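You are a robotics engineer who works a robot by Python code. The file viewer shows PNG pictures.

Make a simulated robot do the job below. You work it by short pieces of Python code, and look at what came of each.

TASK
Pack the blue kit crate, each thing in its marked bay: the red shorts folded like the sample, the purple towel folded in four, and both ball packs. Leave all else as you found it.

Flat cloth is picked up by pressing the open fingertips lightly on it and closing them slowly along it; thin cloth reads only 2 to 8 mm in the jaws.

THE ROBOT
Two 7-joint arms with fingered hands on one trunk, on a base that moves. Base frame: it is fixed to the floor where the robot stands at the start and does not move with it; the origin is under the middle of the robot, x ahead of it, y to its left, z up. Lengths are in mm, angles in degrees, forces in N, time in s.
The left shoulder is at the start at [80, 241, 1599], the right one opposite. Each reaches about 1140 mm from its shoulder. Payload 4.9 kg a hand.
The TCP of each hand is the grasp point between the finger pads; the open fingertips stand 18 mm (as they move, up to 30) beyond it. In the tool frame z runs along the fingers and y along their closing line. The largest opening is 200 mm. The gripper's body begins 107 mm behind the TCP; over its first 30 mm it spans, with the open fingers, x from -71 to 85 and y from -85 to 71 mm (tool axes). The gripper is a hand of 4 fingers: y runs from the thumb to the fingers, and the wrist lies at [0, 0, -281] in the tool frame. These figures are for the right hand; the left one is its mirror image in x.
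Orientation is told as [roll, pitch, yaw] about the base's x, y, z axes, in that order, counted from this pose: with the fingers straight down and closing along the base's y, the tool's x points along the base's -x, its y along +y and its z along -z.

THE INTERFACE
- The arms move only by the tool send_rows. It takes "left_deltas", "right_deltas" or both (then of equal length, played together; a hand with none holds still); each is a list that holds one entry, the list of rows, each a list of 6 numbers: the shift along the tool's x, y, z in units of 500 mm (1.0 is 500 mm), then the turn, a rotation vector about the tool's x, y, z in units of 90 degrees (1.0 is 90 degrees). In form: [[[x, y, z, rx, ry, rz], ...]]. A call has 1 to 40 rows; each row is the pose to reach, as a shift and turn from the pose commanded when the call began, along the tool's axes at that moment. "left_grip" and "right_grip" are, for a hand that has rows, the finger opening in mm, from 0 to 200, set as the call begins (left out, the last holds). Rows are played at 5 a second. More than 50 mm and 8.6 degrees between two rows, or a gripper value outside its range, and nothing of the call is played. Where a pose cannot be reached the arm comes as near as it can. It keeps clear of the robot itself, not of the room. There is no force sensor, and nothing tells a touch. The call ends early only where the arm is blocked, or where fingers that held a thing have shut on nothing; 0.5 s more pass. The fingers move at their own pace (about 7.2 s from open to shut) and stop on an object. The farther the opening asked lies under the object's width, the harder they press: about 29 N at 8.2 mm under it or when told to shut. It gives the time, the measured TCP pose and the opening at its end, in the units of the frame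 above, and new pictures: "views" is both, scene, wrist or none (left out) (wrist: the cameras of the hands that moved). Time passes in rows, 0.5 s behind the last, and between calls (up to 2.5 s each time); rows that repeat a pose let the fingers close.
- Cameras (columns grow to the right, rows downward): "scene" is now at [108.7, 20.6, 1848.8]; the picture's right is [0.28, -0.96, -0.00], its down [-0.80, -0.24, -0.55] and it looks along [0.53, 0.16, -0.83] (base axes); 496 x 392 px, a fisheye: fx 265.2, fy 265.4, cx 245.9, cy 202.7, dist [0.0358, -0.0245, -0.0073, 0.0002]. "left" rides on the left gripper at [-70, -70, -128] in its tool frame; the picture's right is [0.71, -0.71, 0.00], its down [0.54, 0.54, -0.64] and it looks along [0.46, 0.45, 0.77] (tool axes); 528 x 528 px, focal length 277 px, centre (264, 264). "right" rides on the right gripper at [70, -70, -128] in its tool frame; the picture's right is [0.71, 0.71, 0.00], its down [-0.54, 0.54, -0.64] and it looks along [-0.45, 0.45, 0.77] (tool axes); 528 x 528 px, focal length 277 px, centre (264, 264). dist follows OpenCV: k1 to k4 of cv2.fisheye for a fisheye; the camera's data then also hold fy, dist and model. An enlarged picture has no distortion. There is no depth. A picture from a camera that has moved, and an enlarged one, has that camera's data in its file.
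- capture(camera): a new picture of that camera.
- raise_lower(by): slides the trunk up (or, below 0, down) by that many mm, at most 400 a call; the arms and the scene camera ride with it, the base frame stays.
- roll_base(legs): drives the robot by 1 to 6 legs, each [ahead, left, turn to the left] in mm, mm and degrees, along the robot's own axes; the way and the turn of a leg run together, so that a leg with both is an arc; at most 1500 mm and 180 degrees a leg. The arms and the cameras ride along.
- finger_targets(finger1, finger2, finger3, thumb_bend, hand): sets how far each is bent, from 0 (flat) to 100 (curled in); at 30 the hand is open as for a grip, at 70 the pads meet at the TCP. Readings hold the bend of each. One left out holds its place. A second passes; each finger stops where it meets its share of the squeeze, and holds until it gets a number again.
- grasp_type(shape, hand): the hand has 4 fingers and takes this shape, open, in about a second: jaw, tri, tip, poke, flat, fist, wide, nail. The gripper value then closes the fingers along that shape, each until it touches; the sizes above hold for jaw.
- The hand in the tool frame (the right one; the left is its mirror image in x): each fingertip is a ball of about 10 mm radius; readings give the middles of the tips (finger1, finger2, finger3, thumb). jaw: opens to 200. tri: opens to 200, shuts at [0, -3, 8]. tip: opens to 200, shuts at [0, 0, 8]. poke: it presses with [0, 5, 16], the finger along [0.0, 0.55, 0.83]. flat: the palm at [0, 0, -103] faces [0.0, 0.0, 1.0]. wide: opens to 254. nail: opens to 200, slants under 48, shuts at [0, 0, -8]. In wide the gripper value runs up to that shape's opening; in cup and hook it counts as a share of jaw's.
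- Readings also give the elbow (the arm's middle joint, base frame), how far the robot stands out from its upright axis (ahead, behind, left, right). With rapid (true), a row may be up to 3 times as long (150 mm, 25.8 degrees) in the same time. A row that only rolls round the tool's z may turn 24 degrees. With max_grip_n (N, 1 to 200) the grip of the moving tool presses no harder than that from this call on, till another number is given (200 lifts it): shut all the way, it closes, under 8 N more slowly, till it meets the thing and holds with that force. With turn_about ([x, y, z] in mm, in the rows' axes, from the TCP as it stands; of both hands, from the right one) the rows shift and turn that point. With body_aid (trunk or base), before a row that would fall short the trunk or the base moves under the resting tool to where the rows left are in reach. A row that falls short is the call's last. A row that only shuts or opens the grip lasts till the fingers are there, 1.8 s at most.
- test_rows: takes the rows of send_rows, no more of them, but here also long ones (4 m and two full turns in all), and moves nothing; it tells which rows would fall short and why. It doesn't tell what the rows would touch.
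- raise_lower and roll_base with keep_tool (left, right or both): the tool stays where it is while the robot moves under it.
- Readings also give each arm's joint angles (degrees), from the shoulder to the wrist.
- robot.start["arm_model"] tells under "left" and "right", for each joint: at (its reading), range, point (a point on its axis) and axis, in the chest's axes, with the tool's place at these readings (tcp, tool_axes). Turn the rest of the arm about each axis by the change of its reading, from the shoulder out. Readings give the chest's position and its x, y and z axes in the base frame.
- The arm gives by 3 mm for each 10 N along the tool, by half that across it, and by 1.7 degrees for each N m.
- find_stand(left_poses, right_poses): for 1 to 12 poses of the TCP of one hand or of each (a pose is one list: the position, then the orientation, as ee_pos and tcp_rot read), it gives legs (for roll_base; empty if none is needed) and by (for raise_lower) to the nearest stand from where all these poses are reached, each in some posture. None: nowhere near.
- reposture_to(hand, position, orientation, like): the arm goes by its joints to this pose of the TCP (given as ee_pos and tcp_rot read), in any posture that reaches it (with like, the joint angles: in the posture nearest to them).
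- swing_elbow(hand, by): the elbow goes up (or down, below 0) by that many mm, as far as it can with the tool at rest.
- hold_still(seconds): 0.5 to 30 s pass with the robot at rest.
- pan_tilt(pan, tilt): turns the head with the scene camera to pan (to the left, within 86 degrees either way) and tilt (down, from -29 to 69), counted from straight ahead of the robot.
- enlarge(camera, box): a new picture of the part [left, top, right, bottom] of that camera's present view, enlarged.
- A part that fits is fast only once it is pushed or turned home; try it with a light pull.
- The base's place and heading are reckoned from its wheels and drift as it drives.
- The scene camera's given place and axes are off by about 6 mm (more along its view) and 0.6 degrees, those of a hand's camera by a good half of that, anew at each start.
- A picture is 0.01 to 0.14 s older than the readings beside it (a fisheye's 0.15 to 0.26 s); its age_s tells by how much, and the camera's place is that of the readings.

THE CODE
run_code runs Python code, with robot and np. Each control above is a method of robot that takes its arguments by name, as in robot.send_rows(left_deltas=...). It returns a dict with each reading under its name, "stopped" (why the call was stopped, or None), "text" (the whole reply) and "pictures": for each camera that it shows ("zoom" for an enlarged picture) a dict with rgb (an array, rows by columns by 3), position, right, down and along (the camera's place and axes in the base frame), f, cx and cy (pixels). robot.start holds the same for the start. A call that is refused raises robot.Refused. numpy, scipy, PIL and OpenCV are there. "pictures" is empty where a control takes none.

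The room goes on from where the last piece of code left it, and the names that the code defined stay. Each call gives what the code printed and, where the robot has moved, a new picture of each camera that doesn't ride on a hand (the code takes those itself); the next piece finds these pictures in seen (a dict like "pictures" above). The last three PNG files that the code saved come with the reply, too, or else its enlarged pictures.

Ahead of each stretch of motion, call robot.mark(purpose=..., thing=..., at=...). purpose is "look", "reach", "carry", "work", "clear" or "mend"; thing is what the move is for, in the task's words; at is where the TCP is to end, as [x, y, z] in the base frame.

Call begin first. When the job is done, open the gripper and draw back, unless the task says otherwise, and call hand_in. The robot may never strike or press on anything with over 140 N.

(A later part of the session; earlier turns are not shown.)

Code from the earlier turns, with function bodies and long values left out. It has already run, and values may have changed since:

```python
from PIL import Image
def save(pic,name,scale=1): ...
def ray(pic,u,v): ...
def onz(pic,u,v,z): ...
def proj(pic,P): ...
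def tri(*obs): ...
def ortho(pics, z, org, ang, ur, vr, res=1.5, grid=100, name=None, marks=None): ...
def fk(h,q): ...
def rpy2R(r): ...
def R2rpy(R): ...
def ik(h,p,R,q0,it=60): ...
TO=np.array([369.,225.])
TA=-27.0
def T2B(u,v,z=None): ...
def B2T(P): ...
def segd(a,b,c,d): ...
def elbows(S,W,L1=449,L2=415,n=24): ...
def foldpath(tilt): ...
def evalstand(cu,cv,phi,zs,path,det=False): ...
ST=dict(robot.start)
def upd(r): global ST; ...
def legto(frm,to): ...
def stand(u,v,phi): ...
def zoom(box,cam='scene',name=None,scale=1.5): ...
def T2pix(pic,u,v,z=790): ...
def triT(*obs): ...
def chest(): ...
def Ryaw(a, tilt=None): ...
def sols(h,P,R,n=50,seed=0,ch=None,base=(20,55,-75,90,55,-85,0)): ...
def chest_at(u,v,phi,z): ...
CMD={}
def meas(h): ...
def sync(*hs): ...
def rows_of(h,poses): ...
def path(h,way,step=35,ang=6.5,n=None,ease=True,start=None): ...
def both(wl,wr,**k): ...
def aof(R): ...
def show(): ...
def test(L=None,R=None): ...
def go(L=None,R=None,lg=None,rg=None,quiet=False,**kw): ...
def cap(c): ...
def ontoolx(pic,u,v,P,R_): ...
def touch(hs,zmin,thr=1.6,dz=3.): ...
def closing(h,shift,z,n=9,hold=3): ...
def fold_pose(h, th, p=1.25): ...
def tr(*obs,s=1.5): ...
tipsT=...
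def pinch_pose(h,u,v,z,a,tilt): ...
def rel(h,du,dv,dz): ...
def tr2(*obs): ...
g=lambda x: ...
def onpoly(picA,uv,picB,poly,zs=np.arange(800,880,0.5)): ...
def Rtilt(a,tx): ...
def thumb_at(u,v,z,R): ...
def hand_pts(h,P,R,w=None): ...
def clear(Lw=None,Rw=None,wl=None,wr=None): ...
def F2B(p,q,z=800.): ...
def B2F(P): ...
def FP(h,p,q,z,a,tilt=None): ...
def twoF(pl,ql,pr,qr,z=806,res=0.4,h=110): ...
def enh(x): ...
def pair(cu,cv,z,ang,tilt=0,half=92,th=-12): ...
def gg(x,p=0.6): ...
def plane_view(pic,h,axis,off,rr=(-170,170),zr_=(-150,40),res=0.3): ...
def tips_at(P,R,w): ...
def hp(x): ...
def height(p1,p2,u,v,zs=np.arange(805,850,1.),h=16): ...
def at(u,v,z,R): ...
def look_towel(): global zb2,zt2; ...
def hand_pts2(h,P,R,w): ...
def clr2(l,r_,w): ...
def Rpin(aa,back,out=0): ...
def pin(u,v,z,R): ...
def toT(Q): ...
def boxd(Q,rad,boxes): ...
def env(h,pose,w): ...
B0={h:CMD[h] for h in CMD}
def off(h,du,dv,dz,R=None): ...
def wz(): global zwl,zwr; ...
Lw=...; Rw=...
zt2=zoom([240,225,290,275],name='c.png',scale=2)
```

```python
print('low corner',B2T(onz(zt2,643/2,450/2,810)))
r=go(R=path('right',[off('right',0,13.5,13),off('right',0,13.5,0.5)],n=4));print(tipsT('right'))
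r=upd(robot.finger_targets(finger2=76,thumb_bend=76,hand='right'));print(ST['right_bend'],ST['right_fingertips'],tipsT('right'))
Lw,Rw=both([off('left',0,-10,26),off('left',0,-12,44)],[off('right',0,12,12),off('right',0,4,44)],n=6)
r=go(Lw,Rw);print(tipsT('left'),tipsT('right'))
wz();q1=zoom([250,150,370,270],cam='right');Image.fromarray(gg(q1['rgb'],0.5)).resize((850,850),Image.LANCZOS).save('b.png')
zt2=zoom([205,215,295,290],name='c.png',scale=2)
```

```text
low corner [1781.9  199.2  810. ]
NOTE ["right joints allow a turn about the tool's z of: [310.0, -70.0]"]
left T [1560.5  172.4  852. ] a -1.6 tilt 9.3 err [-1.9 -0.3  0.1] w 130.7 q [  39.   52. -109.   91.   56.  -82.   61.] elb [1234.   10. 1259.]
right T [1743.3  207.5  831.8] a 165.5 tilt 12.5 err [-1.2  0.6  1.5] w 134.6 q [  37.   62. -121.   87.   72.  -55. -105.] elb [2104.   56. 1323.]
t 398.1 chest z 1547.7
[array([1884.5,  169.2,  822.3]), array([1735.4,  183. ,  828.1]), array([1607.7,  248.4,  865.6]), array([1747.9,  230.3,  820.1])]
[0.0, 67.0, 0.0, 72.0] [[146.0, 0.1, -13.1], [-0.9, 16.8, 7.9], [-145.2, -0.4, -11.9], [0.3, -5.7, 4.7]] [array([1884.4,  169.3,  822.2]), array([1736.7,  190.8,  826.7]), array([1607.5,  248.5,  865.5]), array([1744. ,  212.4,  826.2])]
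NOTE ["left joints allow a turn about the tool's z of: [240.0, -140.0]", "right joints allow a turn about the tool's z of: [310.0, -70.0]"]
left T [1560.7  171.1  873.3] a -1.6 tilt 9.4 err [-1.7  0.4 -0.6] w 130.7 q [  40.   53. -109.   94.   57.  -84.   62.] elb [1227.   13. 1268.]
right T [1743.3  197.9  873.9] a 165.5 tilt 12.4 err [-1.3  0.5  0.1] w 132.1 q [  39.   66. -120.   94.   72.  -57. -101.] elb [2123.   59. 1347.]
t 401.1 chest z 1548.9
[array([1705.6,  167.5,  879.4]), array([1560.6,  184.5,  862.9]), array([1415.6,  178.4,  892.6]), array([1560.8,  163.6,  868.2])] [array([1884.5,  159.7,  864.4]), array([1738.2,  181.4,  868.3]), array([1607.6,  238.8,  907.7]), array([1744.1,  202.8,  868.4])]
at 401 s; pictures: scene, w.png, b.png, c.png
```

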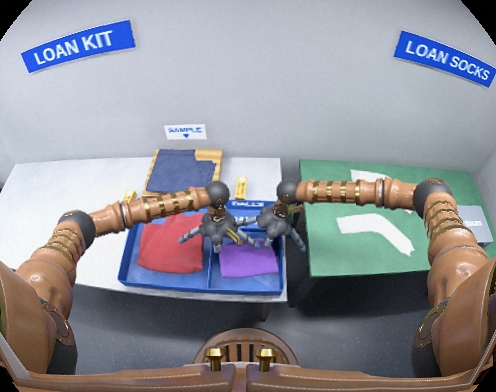

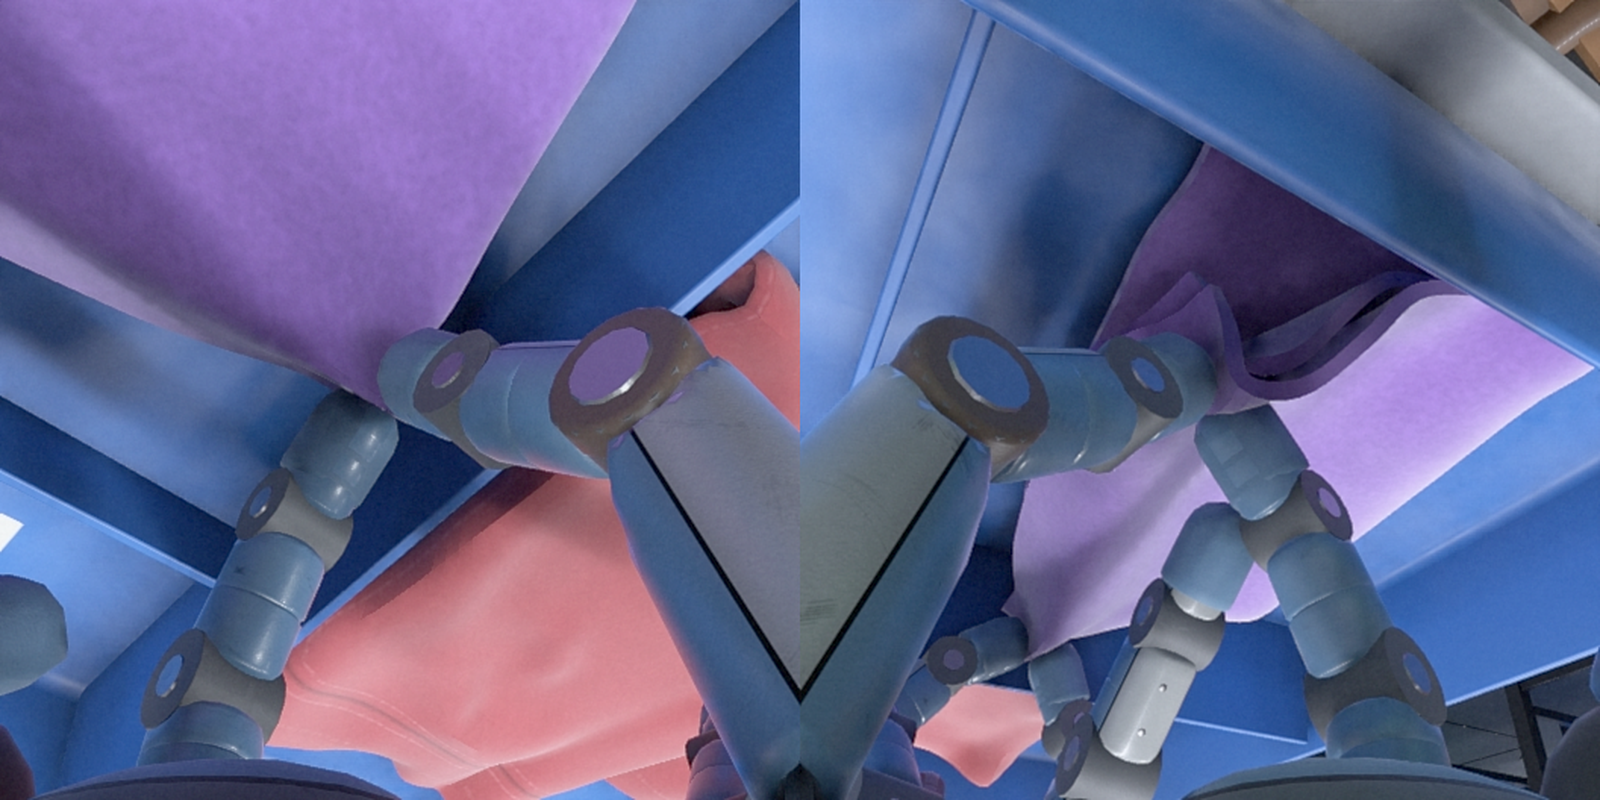

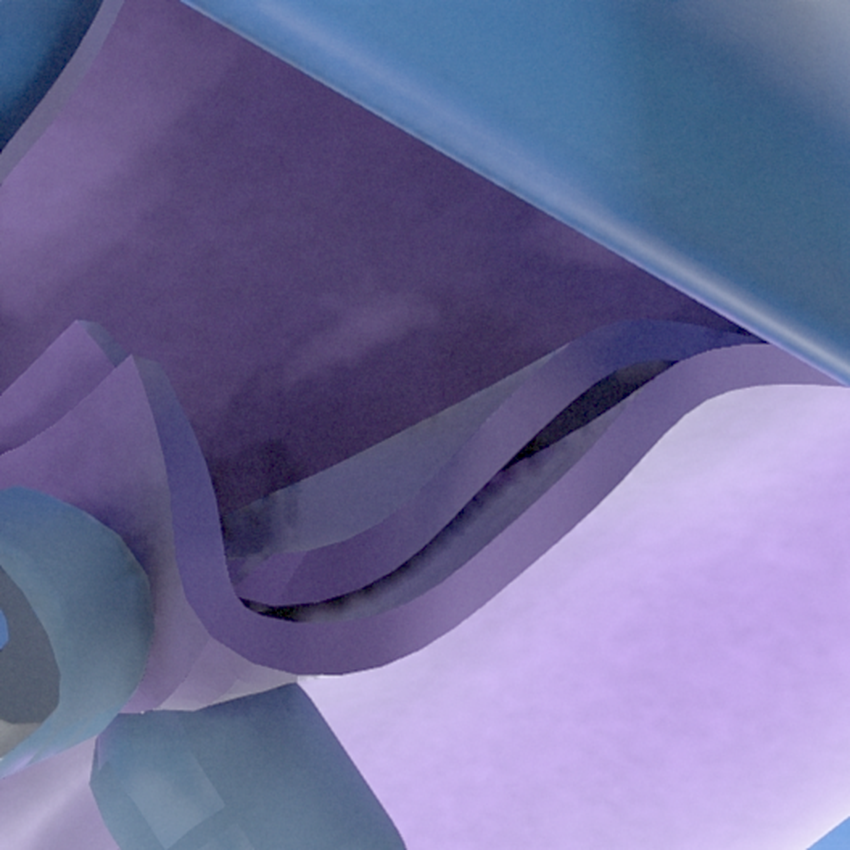

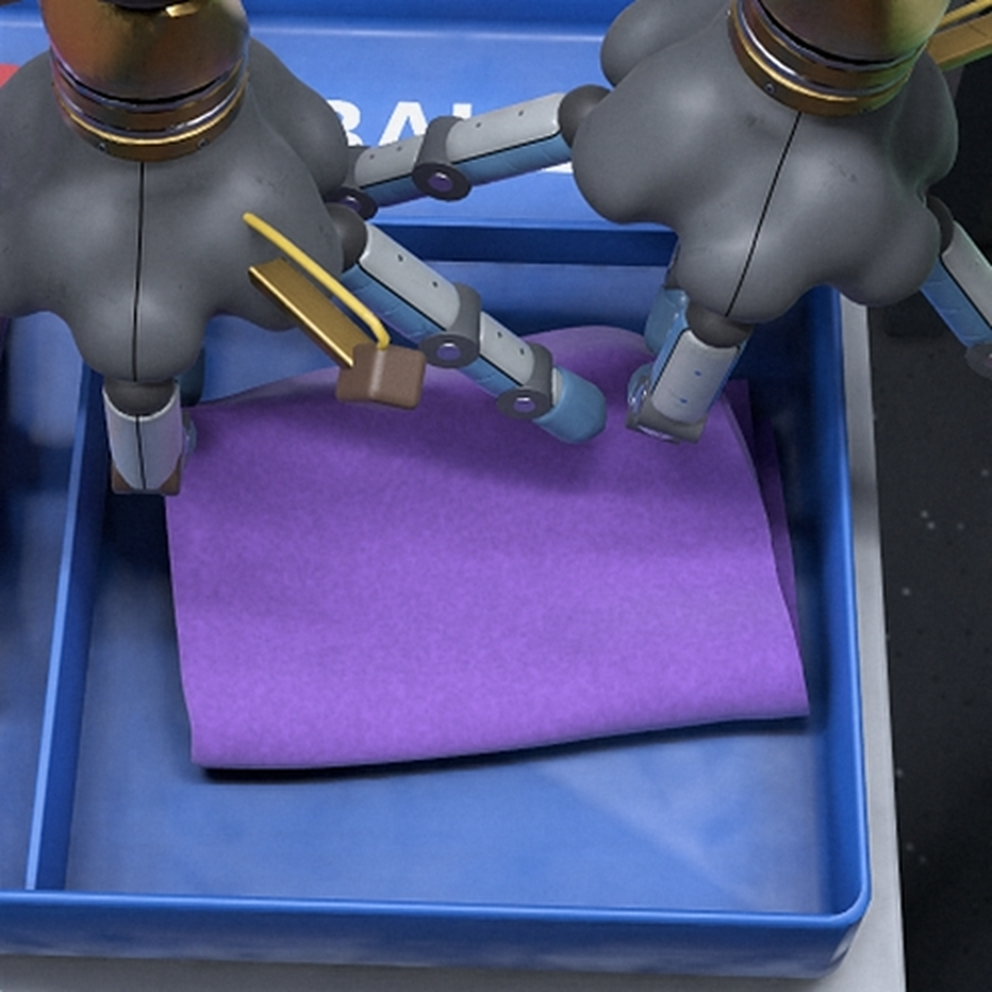

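```python
robot.mark(purpose='mend',thing='purple towel: lift the upper half and lay it edge on edge',at=list(off('right',14,-25,10)[0]))
Lw,Rw=both([off('left',6,-45,80),off('left',13,-92,102)],[off('right',6,-34,83),off('right',13,-88,108)],n=10)
print([int(clr2(l_,q_,4)[0]) for l_,q_ in zip(Lw,Rw)],env('right',off('right',14,-25,10),30).round(),env('left',off('left',14,-35,10),30).round())
r=go(Lw,Rw);print(tipsT('left'),tipsT('right'))
def wz():
    global zwl,zwr
    zwl=zoom([60,20,440,400],cam='left');zwr=zoom([60,20,440,400],cam='right')
    Image.fromarray(np.hstack([gg(zwl['rgb'],0.7),gg(zwr['rgb'],0.7)])).resize((1600,800),Image.LANCZOS).save('w.png')
wz();zt2=zoom([205,215,295,290],name='c.png',scale=2)
ortho([zt2],812,TO,TA,(1520,1820),(0,280),res=0.35,grid=20,name='b.png',marks=tipsT('right')+tipsT('left'));
```

```text
[8, 8, 8, 7, 7, 7, 7, 7, 7, 7] [ 73.   7.  35. 114.  47.  50.  16.] [26. 68. 47. 15. 14. 21. 32.]
NOTE ["left joints allow a turn about the tool's z of: [260.0, -120.0]", "right joints allow a turn about the tool's z of: [310.0, -100.0]"]
left T [1574.    90.3  931.6] a -1.6 tilt 9.3 err [-1.3 -0.4 -0.3] w 131.0 q [  45.   53. -113.  111.   56.  -91.   73.] elb [1199.   -5. 1269.]
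right T [1756.1  105.3  937.6] a 165.4 tilt 12.6 err [-1.4 -0.  -0.2] w 132.1 q [  47.   70. -124.  114.   65.  -61.  -88.] elb [2178.   34. 1376.]
t 403.6 chest z 1548.7
[array([1718.9,   86.8,  937.7]), array([1574. ,  103.8,  921.2]), array([1428.9,   97.7,  950.9]), array([1574.2,   82.9,  926.5])] [array([1897.2,   66.9,  928.1]), array([1751. ,   88.8,  932.1]), array([1620.5,  146.6,  971.4]), array([1756.9,  110.2,  932.1])]
at 404 s; pictures: scene, w.png, c.png, b.png
```

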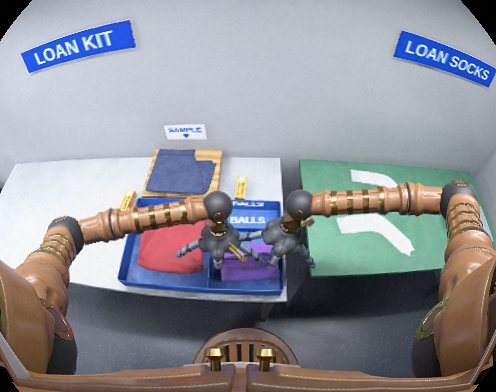

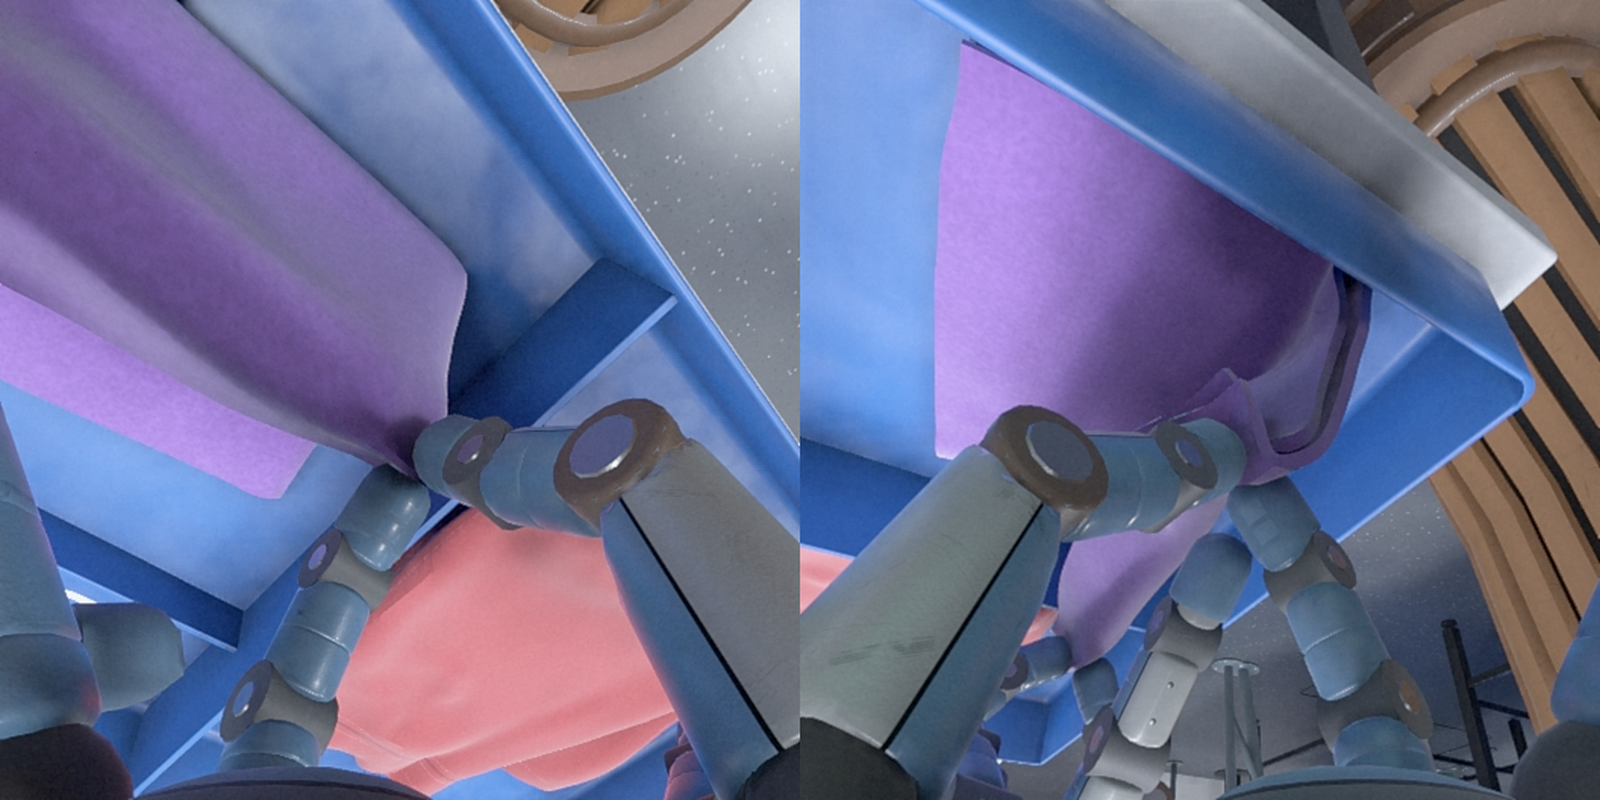

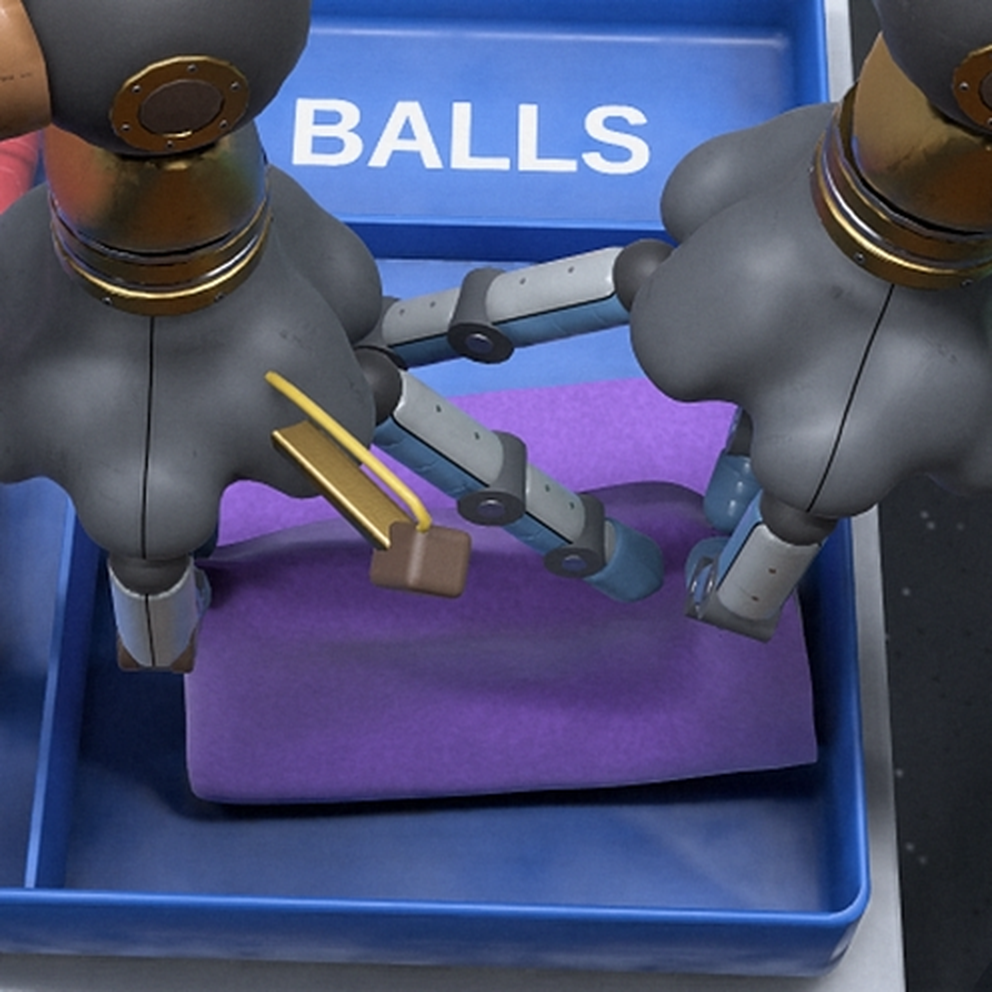

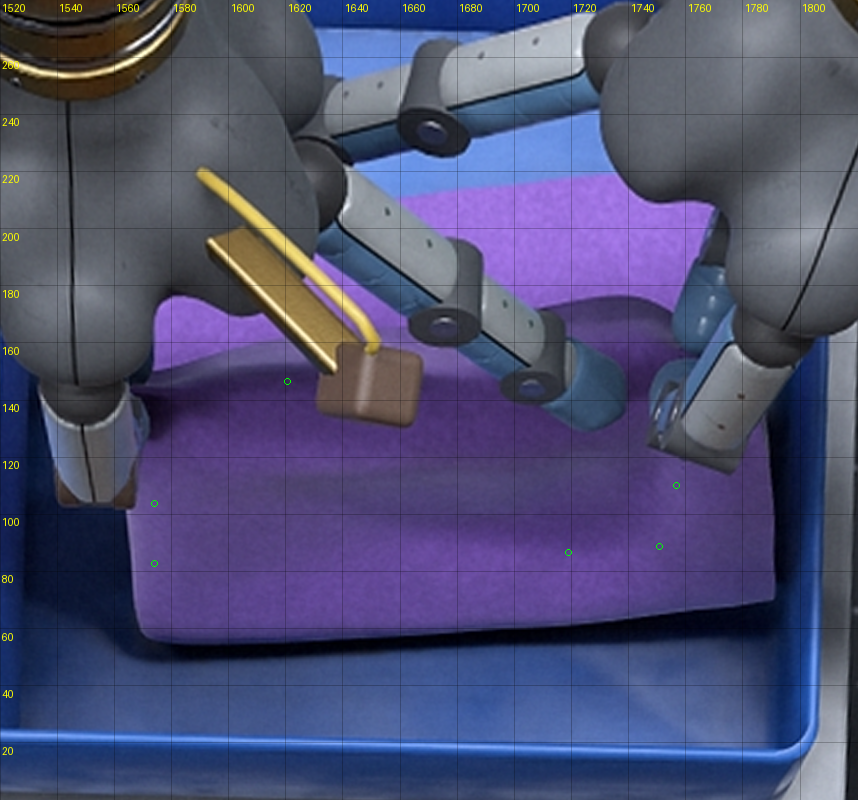

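```python
print('R corner',B2T(onz(zwr,162*.66,45*.66,813)),'R mid',B2T(onz(zwr,140*.66,180*.66,813)),'mid',B2T(onz(zwr,135*.66,330*.66,813)),'L',B2T(onz(zwr,136*.66,455*.66,813)))
print('L corner',B2T(onz(zwl,282*.66,497*.66,814)),B2T(onz(zwl,255*.66,497*.66,814)),'mid',B2T(onz(zwl,0,381*.66,813)),'front L',B2T(onz(zwl,466*.66,272*.66,828)))
for h in ('left','right'):print(h,B2T(B0[h][0]),B2T(CMD[h][0]))
```

```text
R corner [1773.4  212.2  813. ] R mid [1727.5  212.1  813. ] mid [1657.7  204.2  813. ] L [1569.3  191.4  813. ]
L corner [1564.9  185.5  814. ] [1575.3  193.5  814. ] mid [1688.3  208.1  813. ] front L [1574.2   47.   828. ]
left [1562.4  182.7  829.9] [1575.4   90.7  931.9]
right [1744.5  193.4  829.8] [1757.5  105.4  937.8]
at 404 s; pictures: none, as the robot has not moved
```

```python
Lw,Rw=both([off('left',14,-62,68),off('left',15,-42,40),off('left',15,-34,27)],[off('right',13,-55,70),off('right',13,-34,40),off('right',13,-26,24)],n=11)
print([int(clr2(l_,q_,4)[0]) for l_,q_ in zip(Lw,Rw)],clr2(Lw[-1],Rw[-1],50))
r=go(Lw,Rw);print(tipsT('left'),tipsT('right'))
wz();zt2=zoom([205,215,295,290],name='c.png',scale=2)
ortho([zwr],814,TO,TA,(1520,1820),(0,280),res=0.35,grid=20,name='b.png',marks=tipsT('right')+tipsT('left'));
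```

```text
[7, 7, 6, 6, 6, 6, 5, 5, 5, 5, 5] (np.float64(4.808426078130388), np.float64(4.808426078130388))
NOTE ["left joints allow a turn about the tool's z of: [250.0, -140.0]", "right joints allow a turn about the tool's z of: [310.0, -80.0]"]
left T [1575.9  149.   856.8] a -1.6 tilt 9.5 err [-1.5  0.3 -0.1] w 131.0 q [  39.   51. -110.   94.   55.  -83.   64.] elb [1236.    7. 1255.]
right T [1756.3  167.6  854.1] a 165.5 tilt 12.6 err [-1.2  0.3  0.3] w 132.1 q [  41.   65. -124.   96.   69.  -55.  -99.] elb [2136.   44. 1339.]
t 406.2 chest z 1549.1
[array([1720.8,  145.4,  862.9]), array([1575.8,  162.4,  846.3]), array([1430.8,  156.4,  876.1]), array([1576. ,  141.5,  851.7])] [array([1897.5,  129.4,  844.3]), array([1751.2,  151.1,  848.5]), array([1620.7,  208.6,  888.1]), array([1757.1,  172.5,  848.6])]
at 406 s; pictures: scene, w.png, c.png, b.png
```

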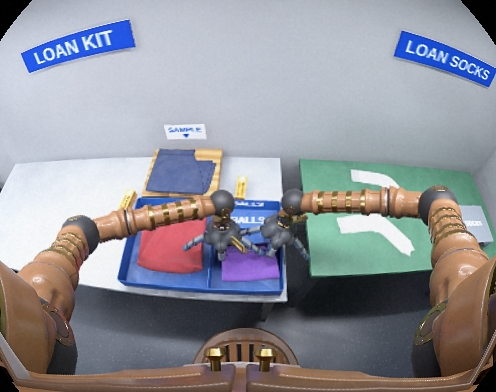

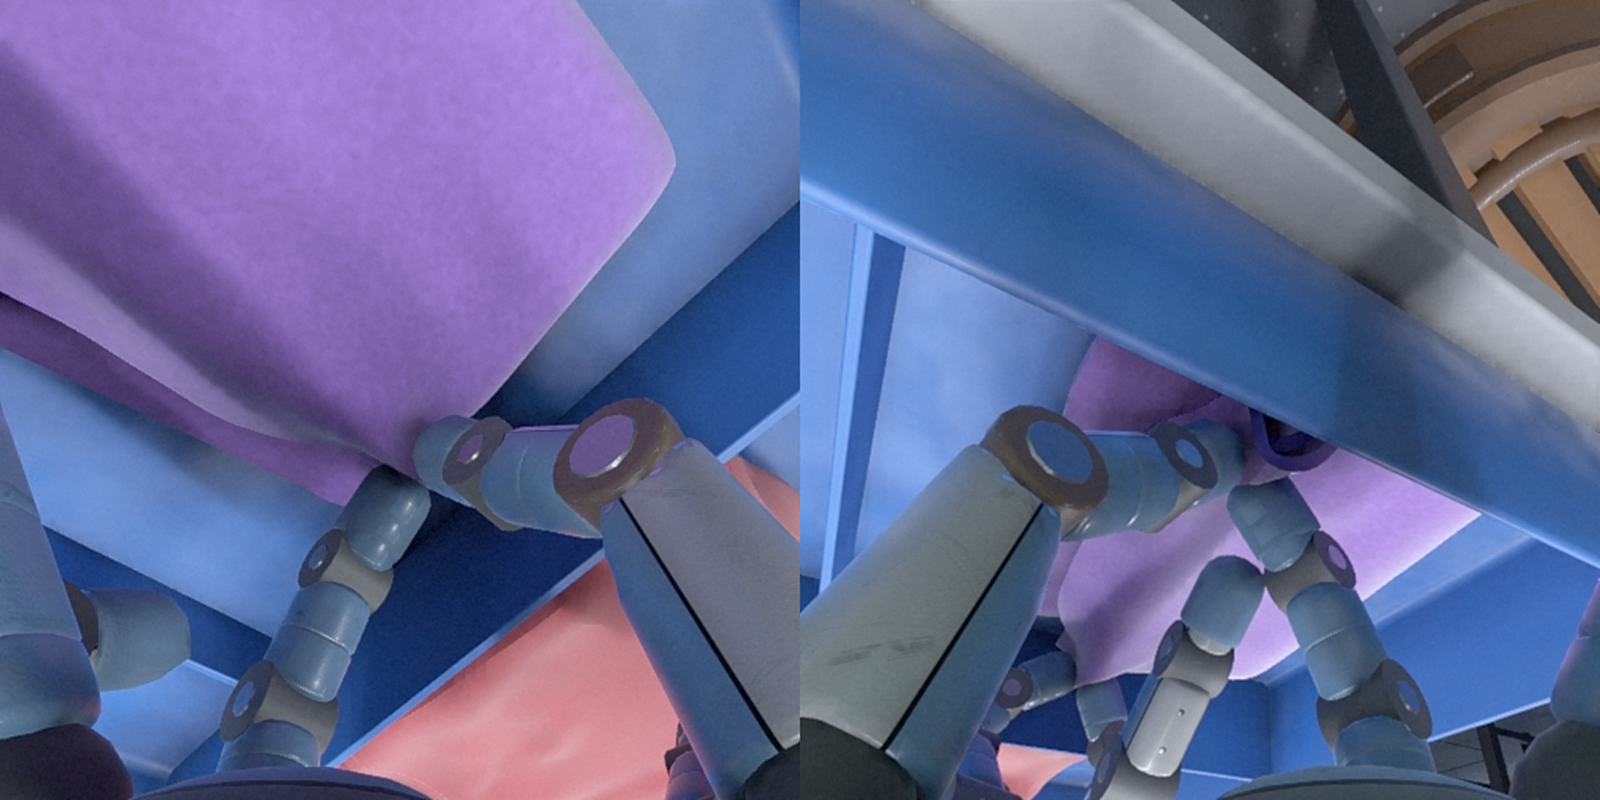

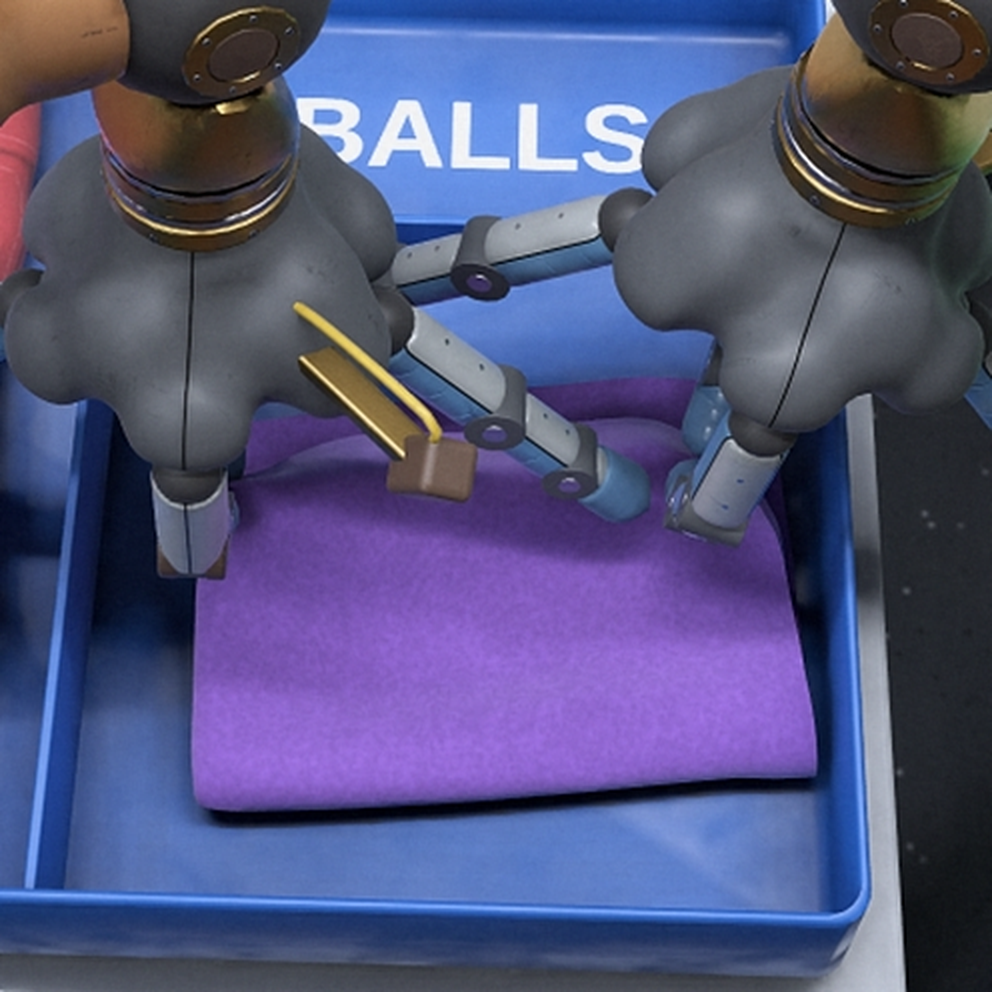

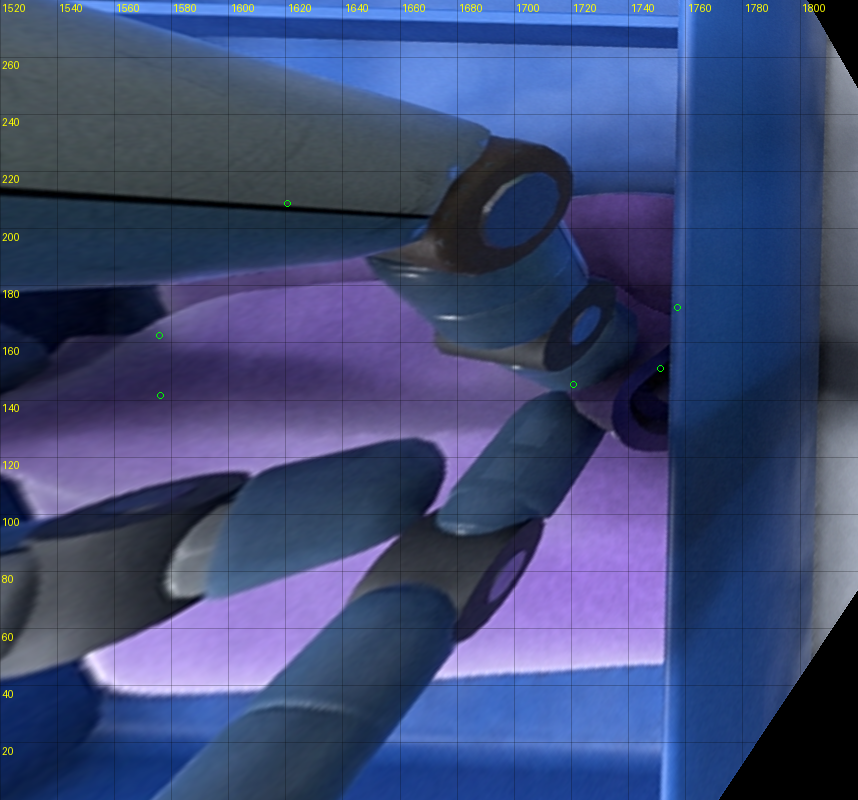

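```python
robot.mark(purpose='clear',thing='purple towel',at=list(T2B(1790,300,1010)))
upd(robot.finger_targets(finger2=64,thumb_bend=57,hand='right'));upd(robot.finger_targets(finger2=57,thumb_bend=64,hand='left'))
Lw,Rw=both([rel('left',-2,0,30),rel('left',-15,0,70),(T2B(1440,190,975),Ryaw(-15)),(T2B(1270,280,1010),Ryaw(-50))],[rel('right',0,0,30),rel('right',8,5,75),(T2B(1785,230,980),Ryaw(175)),(T2B(1780,320,1010),Ryaw(205))],n=15)
cl=[int(clr2(l_,q_,50)[0]) for l_,q_ in zip(Lw,Rw)];el=[int(env('left',l_,55).min()) for l_ in Lw];er=[int(env('right',l_,55).min()) for l_ in Rw];print(cl,el,er)
t_=test(Lw,Rw)
if 'every row is in reach' in t_['text'] and min(cl)>=4 and min(el+er)>4:
    r=go(Lw,Rw,views='wrist');a=r['pictures']
    zt2=zoom([205,215,295,290],name='c.png',scale=2)
    ortho([zt2],820,TO,TA,(1520,1820),(0,280),res=0.35,grid=20,name='b.png');
    Image.fromarray(np.hstack([a['left']['rgb'],a['right']['rgb']])).resize((1584,792),Image.LANCZOS).save('w.png')
```

```text
[6, 10, 19, 33, 40, 53, 71, 91, 118, 146, 175, 202, 228, 251, 273] [25, 26, 32, 40, 51, 68, 92, 109, 112, 121, 136, 150, 153, 156, 158] [16, 23, 27, 37, 51, 66, 80, 90, 97, 103, 108, 112, 114, 115, 116]
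TEST: every row is in reach
left fingertips at the last pose, as now bent (base frame): [[1658.0, -243.0, 1021.0], [1665.0, -92.0, 1001.0], [1593.0, 41.0, 1022.0], [1601.0, -107.0, 1001.0]]
right fingertips at the last pose, as now bent (base frame): [[2244.0, -302.0, 1024.0], [2097.0, -321.0, 1002.0], [1953.0, -292.0, 1022.0], [2100.0, -253.0, 1002.0]]
NOTE ["left joints allow a turn about the tool's z of: [160.0, -220.0]", "right joints allow a turn about the tool's z of: [350.0, -30.0]"]
left T [1267.7  279.9 1008.7] a -49.9 tilt 0.3 err [-2.3 -0.1 -1.3] w 133.2 q [  64.   76. -110.   98.   73.  -72.  -10.] elb [1050.  -53. 1430.]
right T [1777.6  320.9 1009.9] a -155.2 tilt 0.3 err [-2.4  0.9 -0.1] w 139.0 q [  31.   82. -115.   93.   80.  -65. -139.] elb [2099.  121. 1473.]
t 413.8 chest z 1548.6
at 414 s; pictures: scene, c.png, b.png, w.png
```

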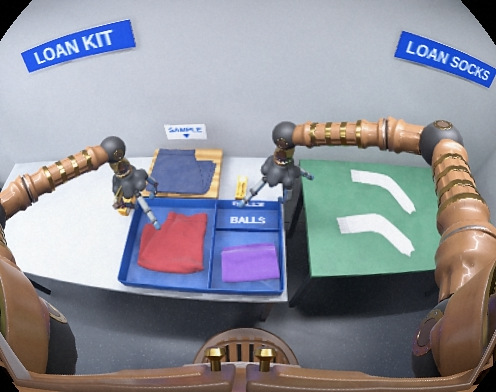

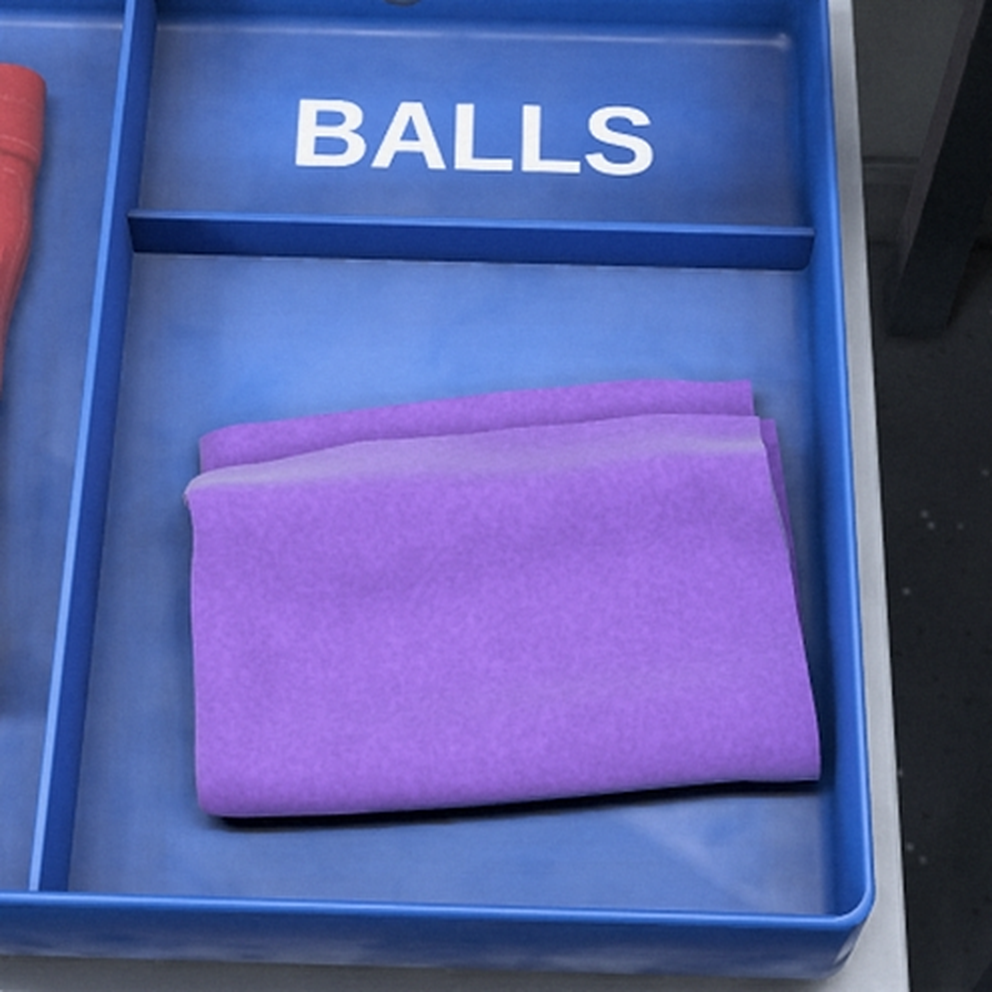

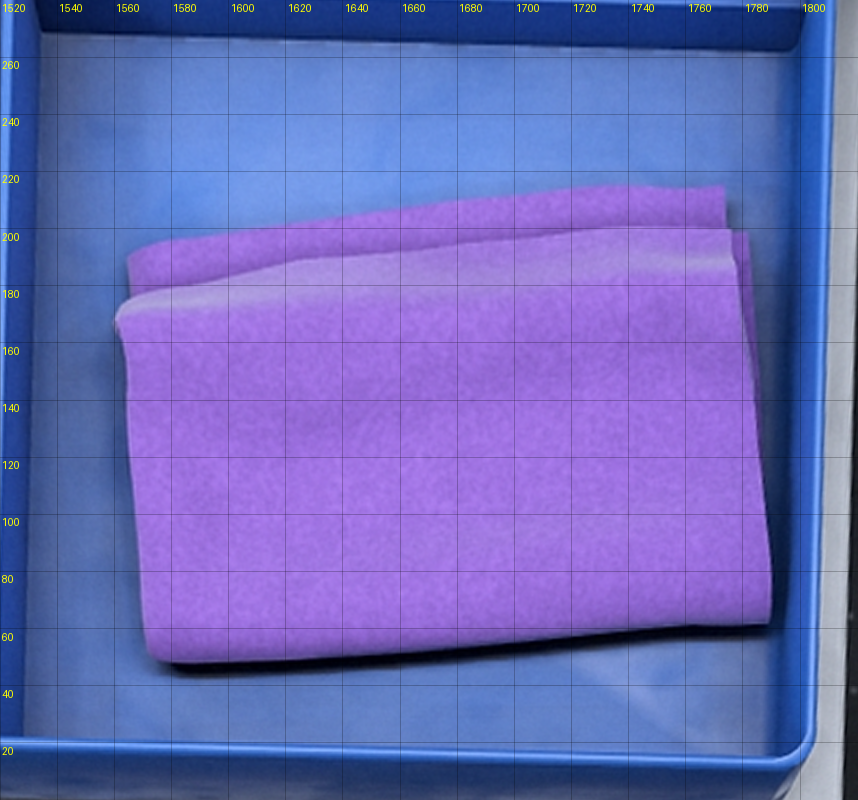

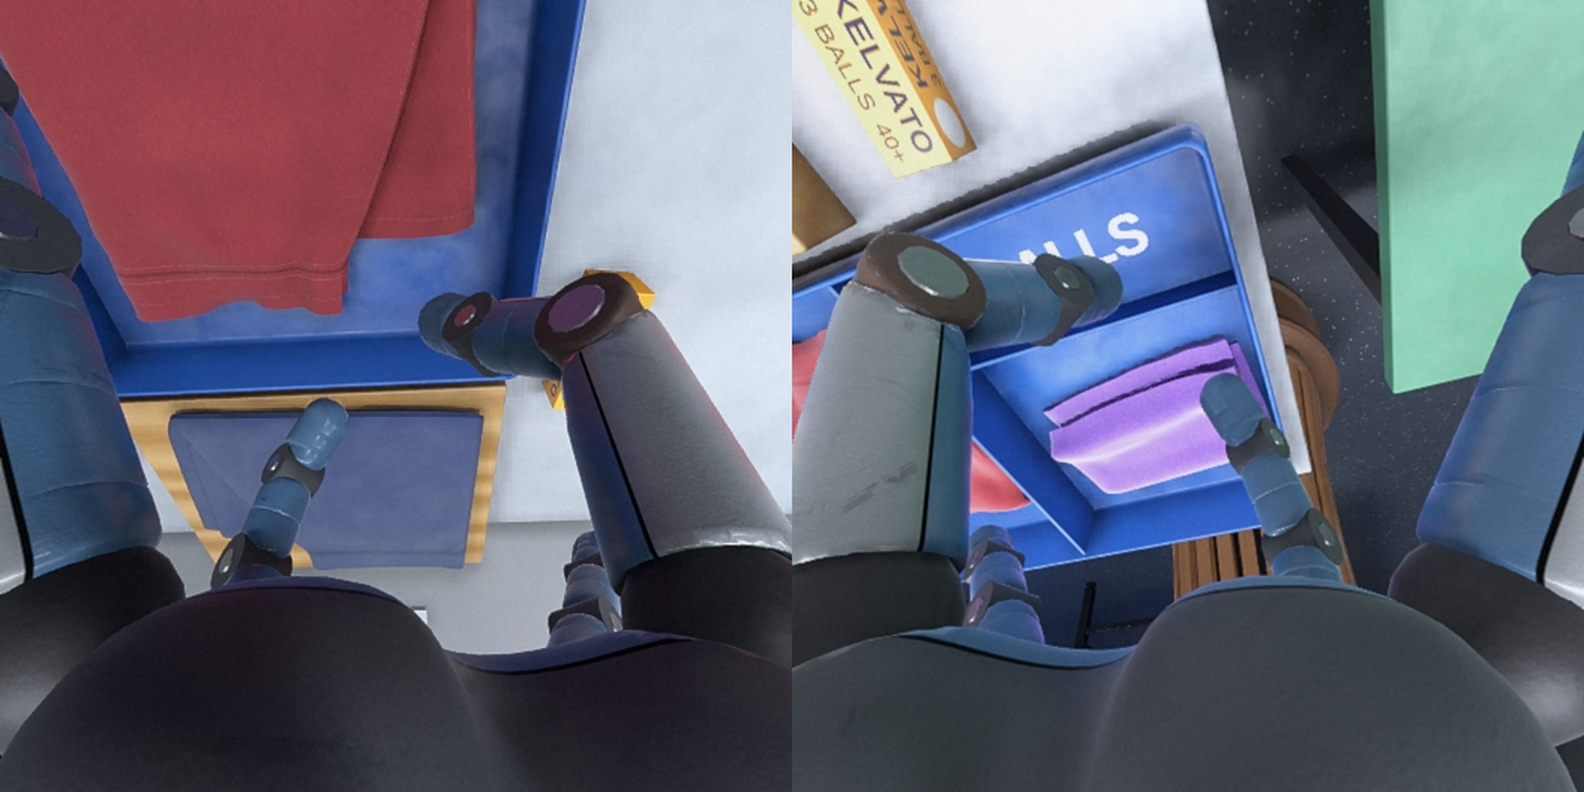

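```python
zb=zoom([155,205,325,345],cam='right',name='a.png',scale=2)
zs2=zoom([215,238,285,288])
for u in (1580,1620,1660,1700,1740):
    print(u,[(v,)+tuple(float(x) for x in height(zb,zs2,u,v,zs=np.arange(808,860,1.),h=12)) for v in (175,160,145,120,90)])
```

```text
1580 [(175, 825.0, 0.64), (160, 837.0, 0.46), (145, 811.0, 0.22), (120, 835.0, 0.24), (90, 824.0, 0.47)]
1620 [(175, 832.0, 0.81), (160, 819.0, 0.27), (145, 840.0, 0.24), (120, 841.0, 0.29), (90, 822.0, 0.34)]
1660 [(175, 808.0, 0.25), (160, 840.0, 0.32), (145, 822.0, 0.23), (120, 823.0, 0.29), (90, 823.0, 0.29)]
1700 [(175, 853.0, 0.2), (160, 838.0, 0.39), (145, 826.0, 0.31), (120, 823.0, 0.57), (90, 829.0, 0.26)]
1740 [(175, 819.0, 0.31), (160, 809.0, 0.27), (145, 810.0, 0.25), (120, 821.0, 0.12), (90, 813.0, 0.22)]
at 414 s; pictures: a.png
```

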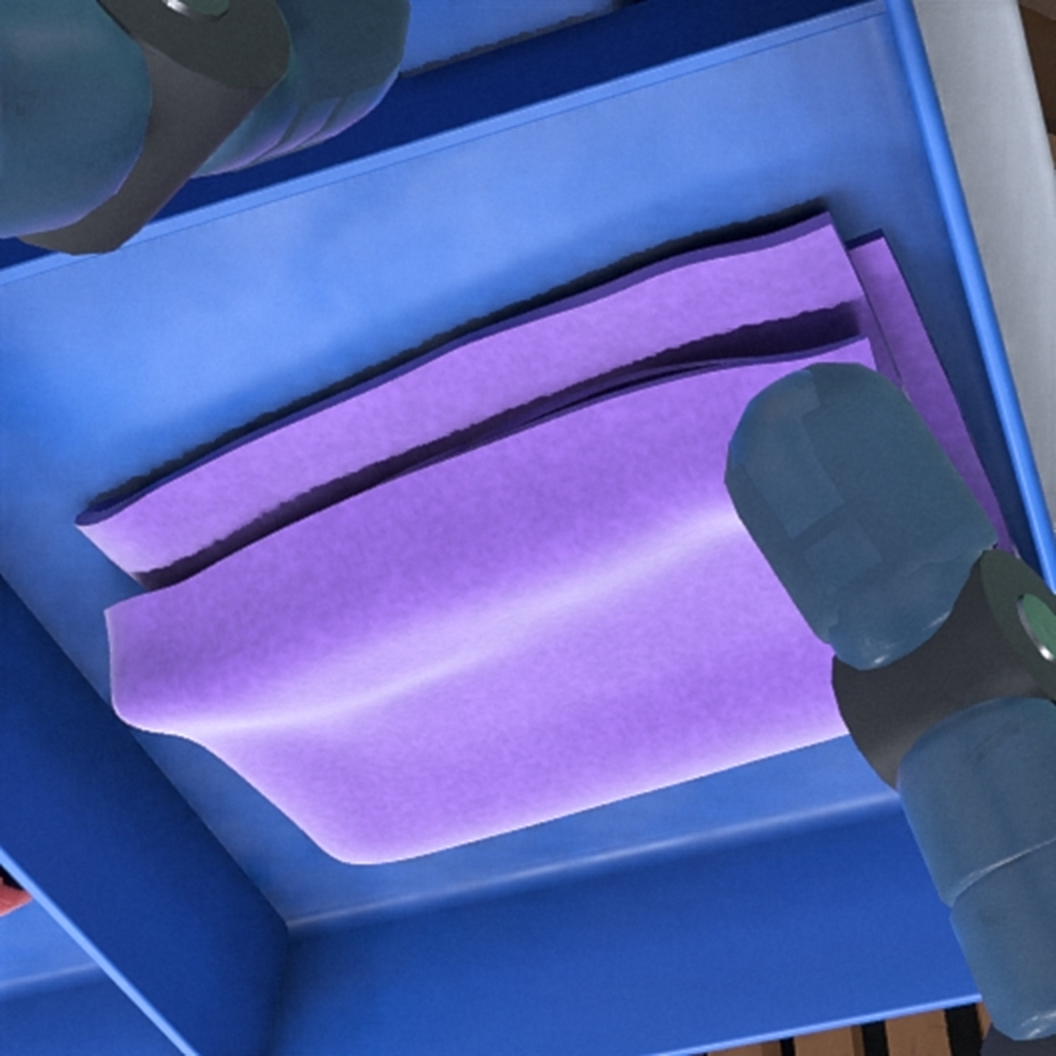

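```python
robot.mark(purpose='reach',thing='both ball packs',at=list(T2B(1641,474,846)))
upd(robot.grasp_type(shape='jaw',hand='right'));upd(robot.grasp_type(shape='jaw',hand='left'))
print(ST['robot x, y, heading'],B2T([*ST['robot x, y, heading'][:2],0]))
r=upd(robot.roll_base(legs=[[58,0,0]]));print(r.get('stopped'))
r=upd(robot.raise_lower(by=-85));sync();show()
print(B2T([*ST['robot x, y, heading'][:2],0]))
for aa in (219,129):test(R=path('right',[(T2B(1641,474,930),Ryaw(aa)),(T2B(1641,474,844),Ryaw(aa))]))
test(L=path('left',[(T2B(1102,401,930),Ryaw(-54)),(T2B(1102,401,844),Ryaw(-54))]))
a={'left':cap('left'),'right':cap('right')}
Image.fromarray(np.hstack([a['left']['rgb'],a['right']['rgb']])).resize((1584,792),Image.LANCZOS).save('w.png')
s=cap('scene');save(s,'s.png',2)
```

```text
[1688.3, -847.4, 63.4] [1662.4 -356.6    0. ]
None
left T [1266.7  337.4  924.9] a -49.9 tilt 0.3 err [0. 0. 0.] w 199.1 q [  64.   77. -110.   98.   73.  -72.  -10.] elb [1050.    5. 1345.]
right T [1776.7  379.2  925.9] a -155.2 tilt 0.3 err [0. 0. 0.] w 200.2 q [  31.   83. -115.   93.   80.  -65. -139.] elb [2098.  180. 1388.]
t 419.1 chest z 1462.3
[1660.2 -297.2    0. ]
TEST: every row is in reach
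right fingertips at the last pose, as now bent (base frame): [[2154.0, -74.0, 835.0], [2069.0, -205.0, 835.0], [1939.0, -120.0, 836.0], [2023.0, 10.0, 835.0]]
TEST: every row is in reach
right fingertips at the last pose, as now bent (base frame): [[2069.0, -205.0, 835.0], [1939.0, -120.0, 836.0], [2023.0, 10.0, 835.0], [2154.0, -74.0, 835.0]]
TEST: every row is in reach
left fingertips at the last pose, as now bent (base frame): [[1551.0, -25.0, 835.0], [1641.0, 100.0, 834.0], [1516.0, 191.0, 835.0], [1425.0, 65.0, 836.0]]
at 419 s; pictures: scene, w.png, s.png
```

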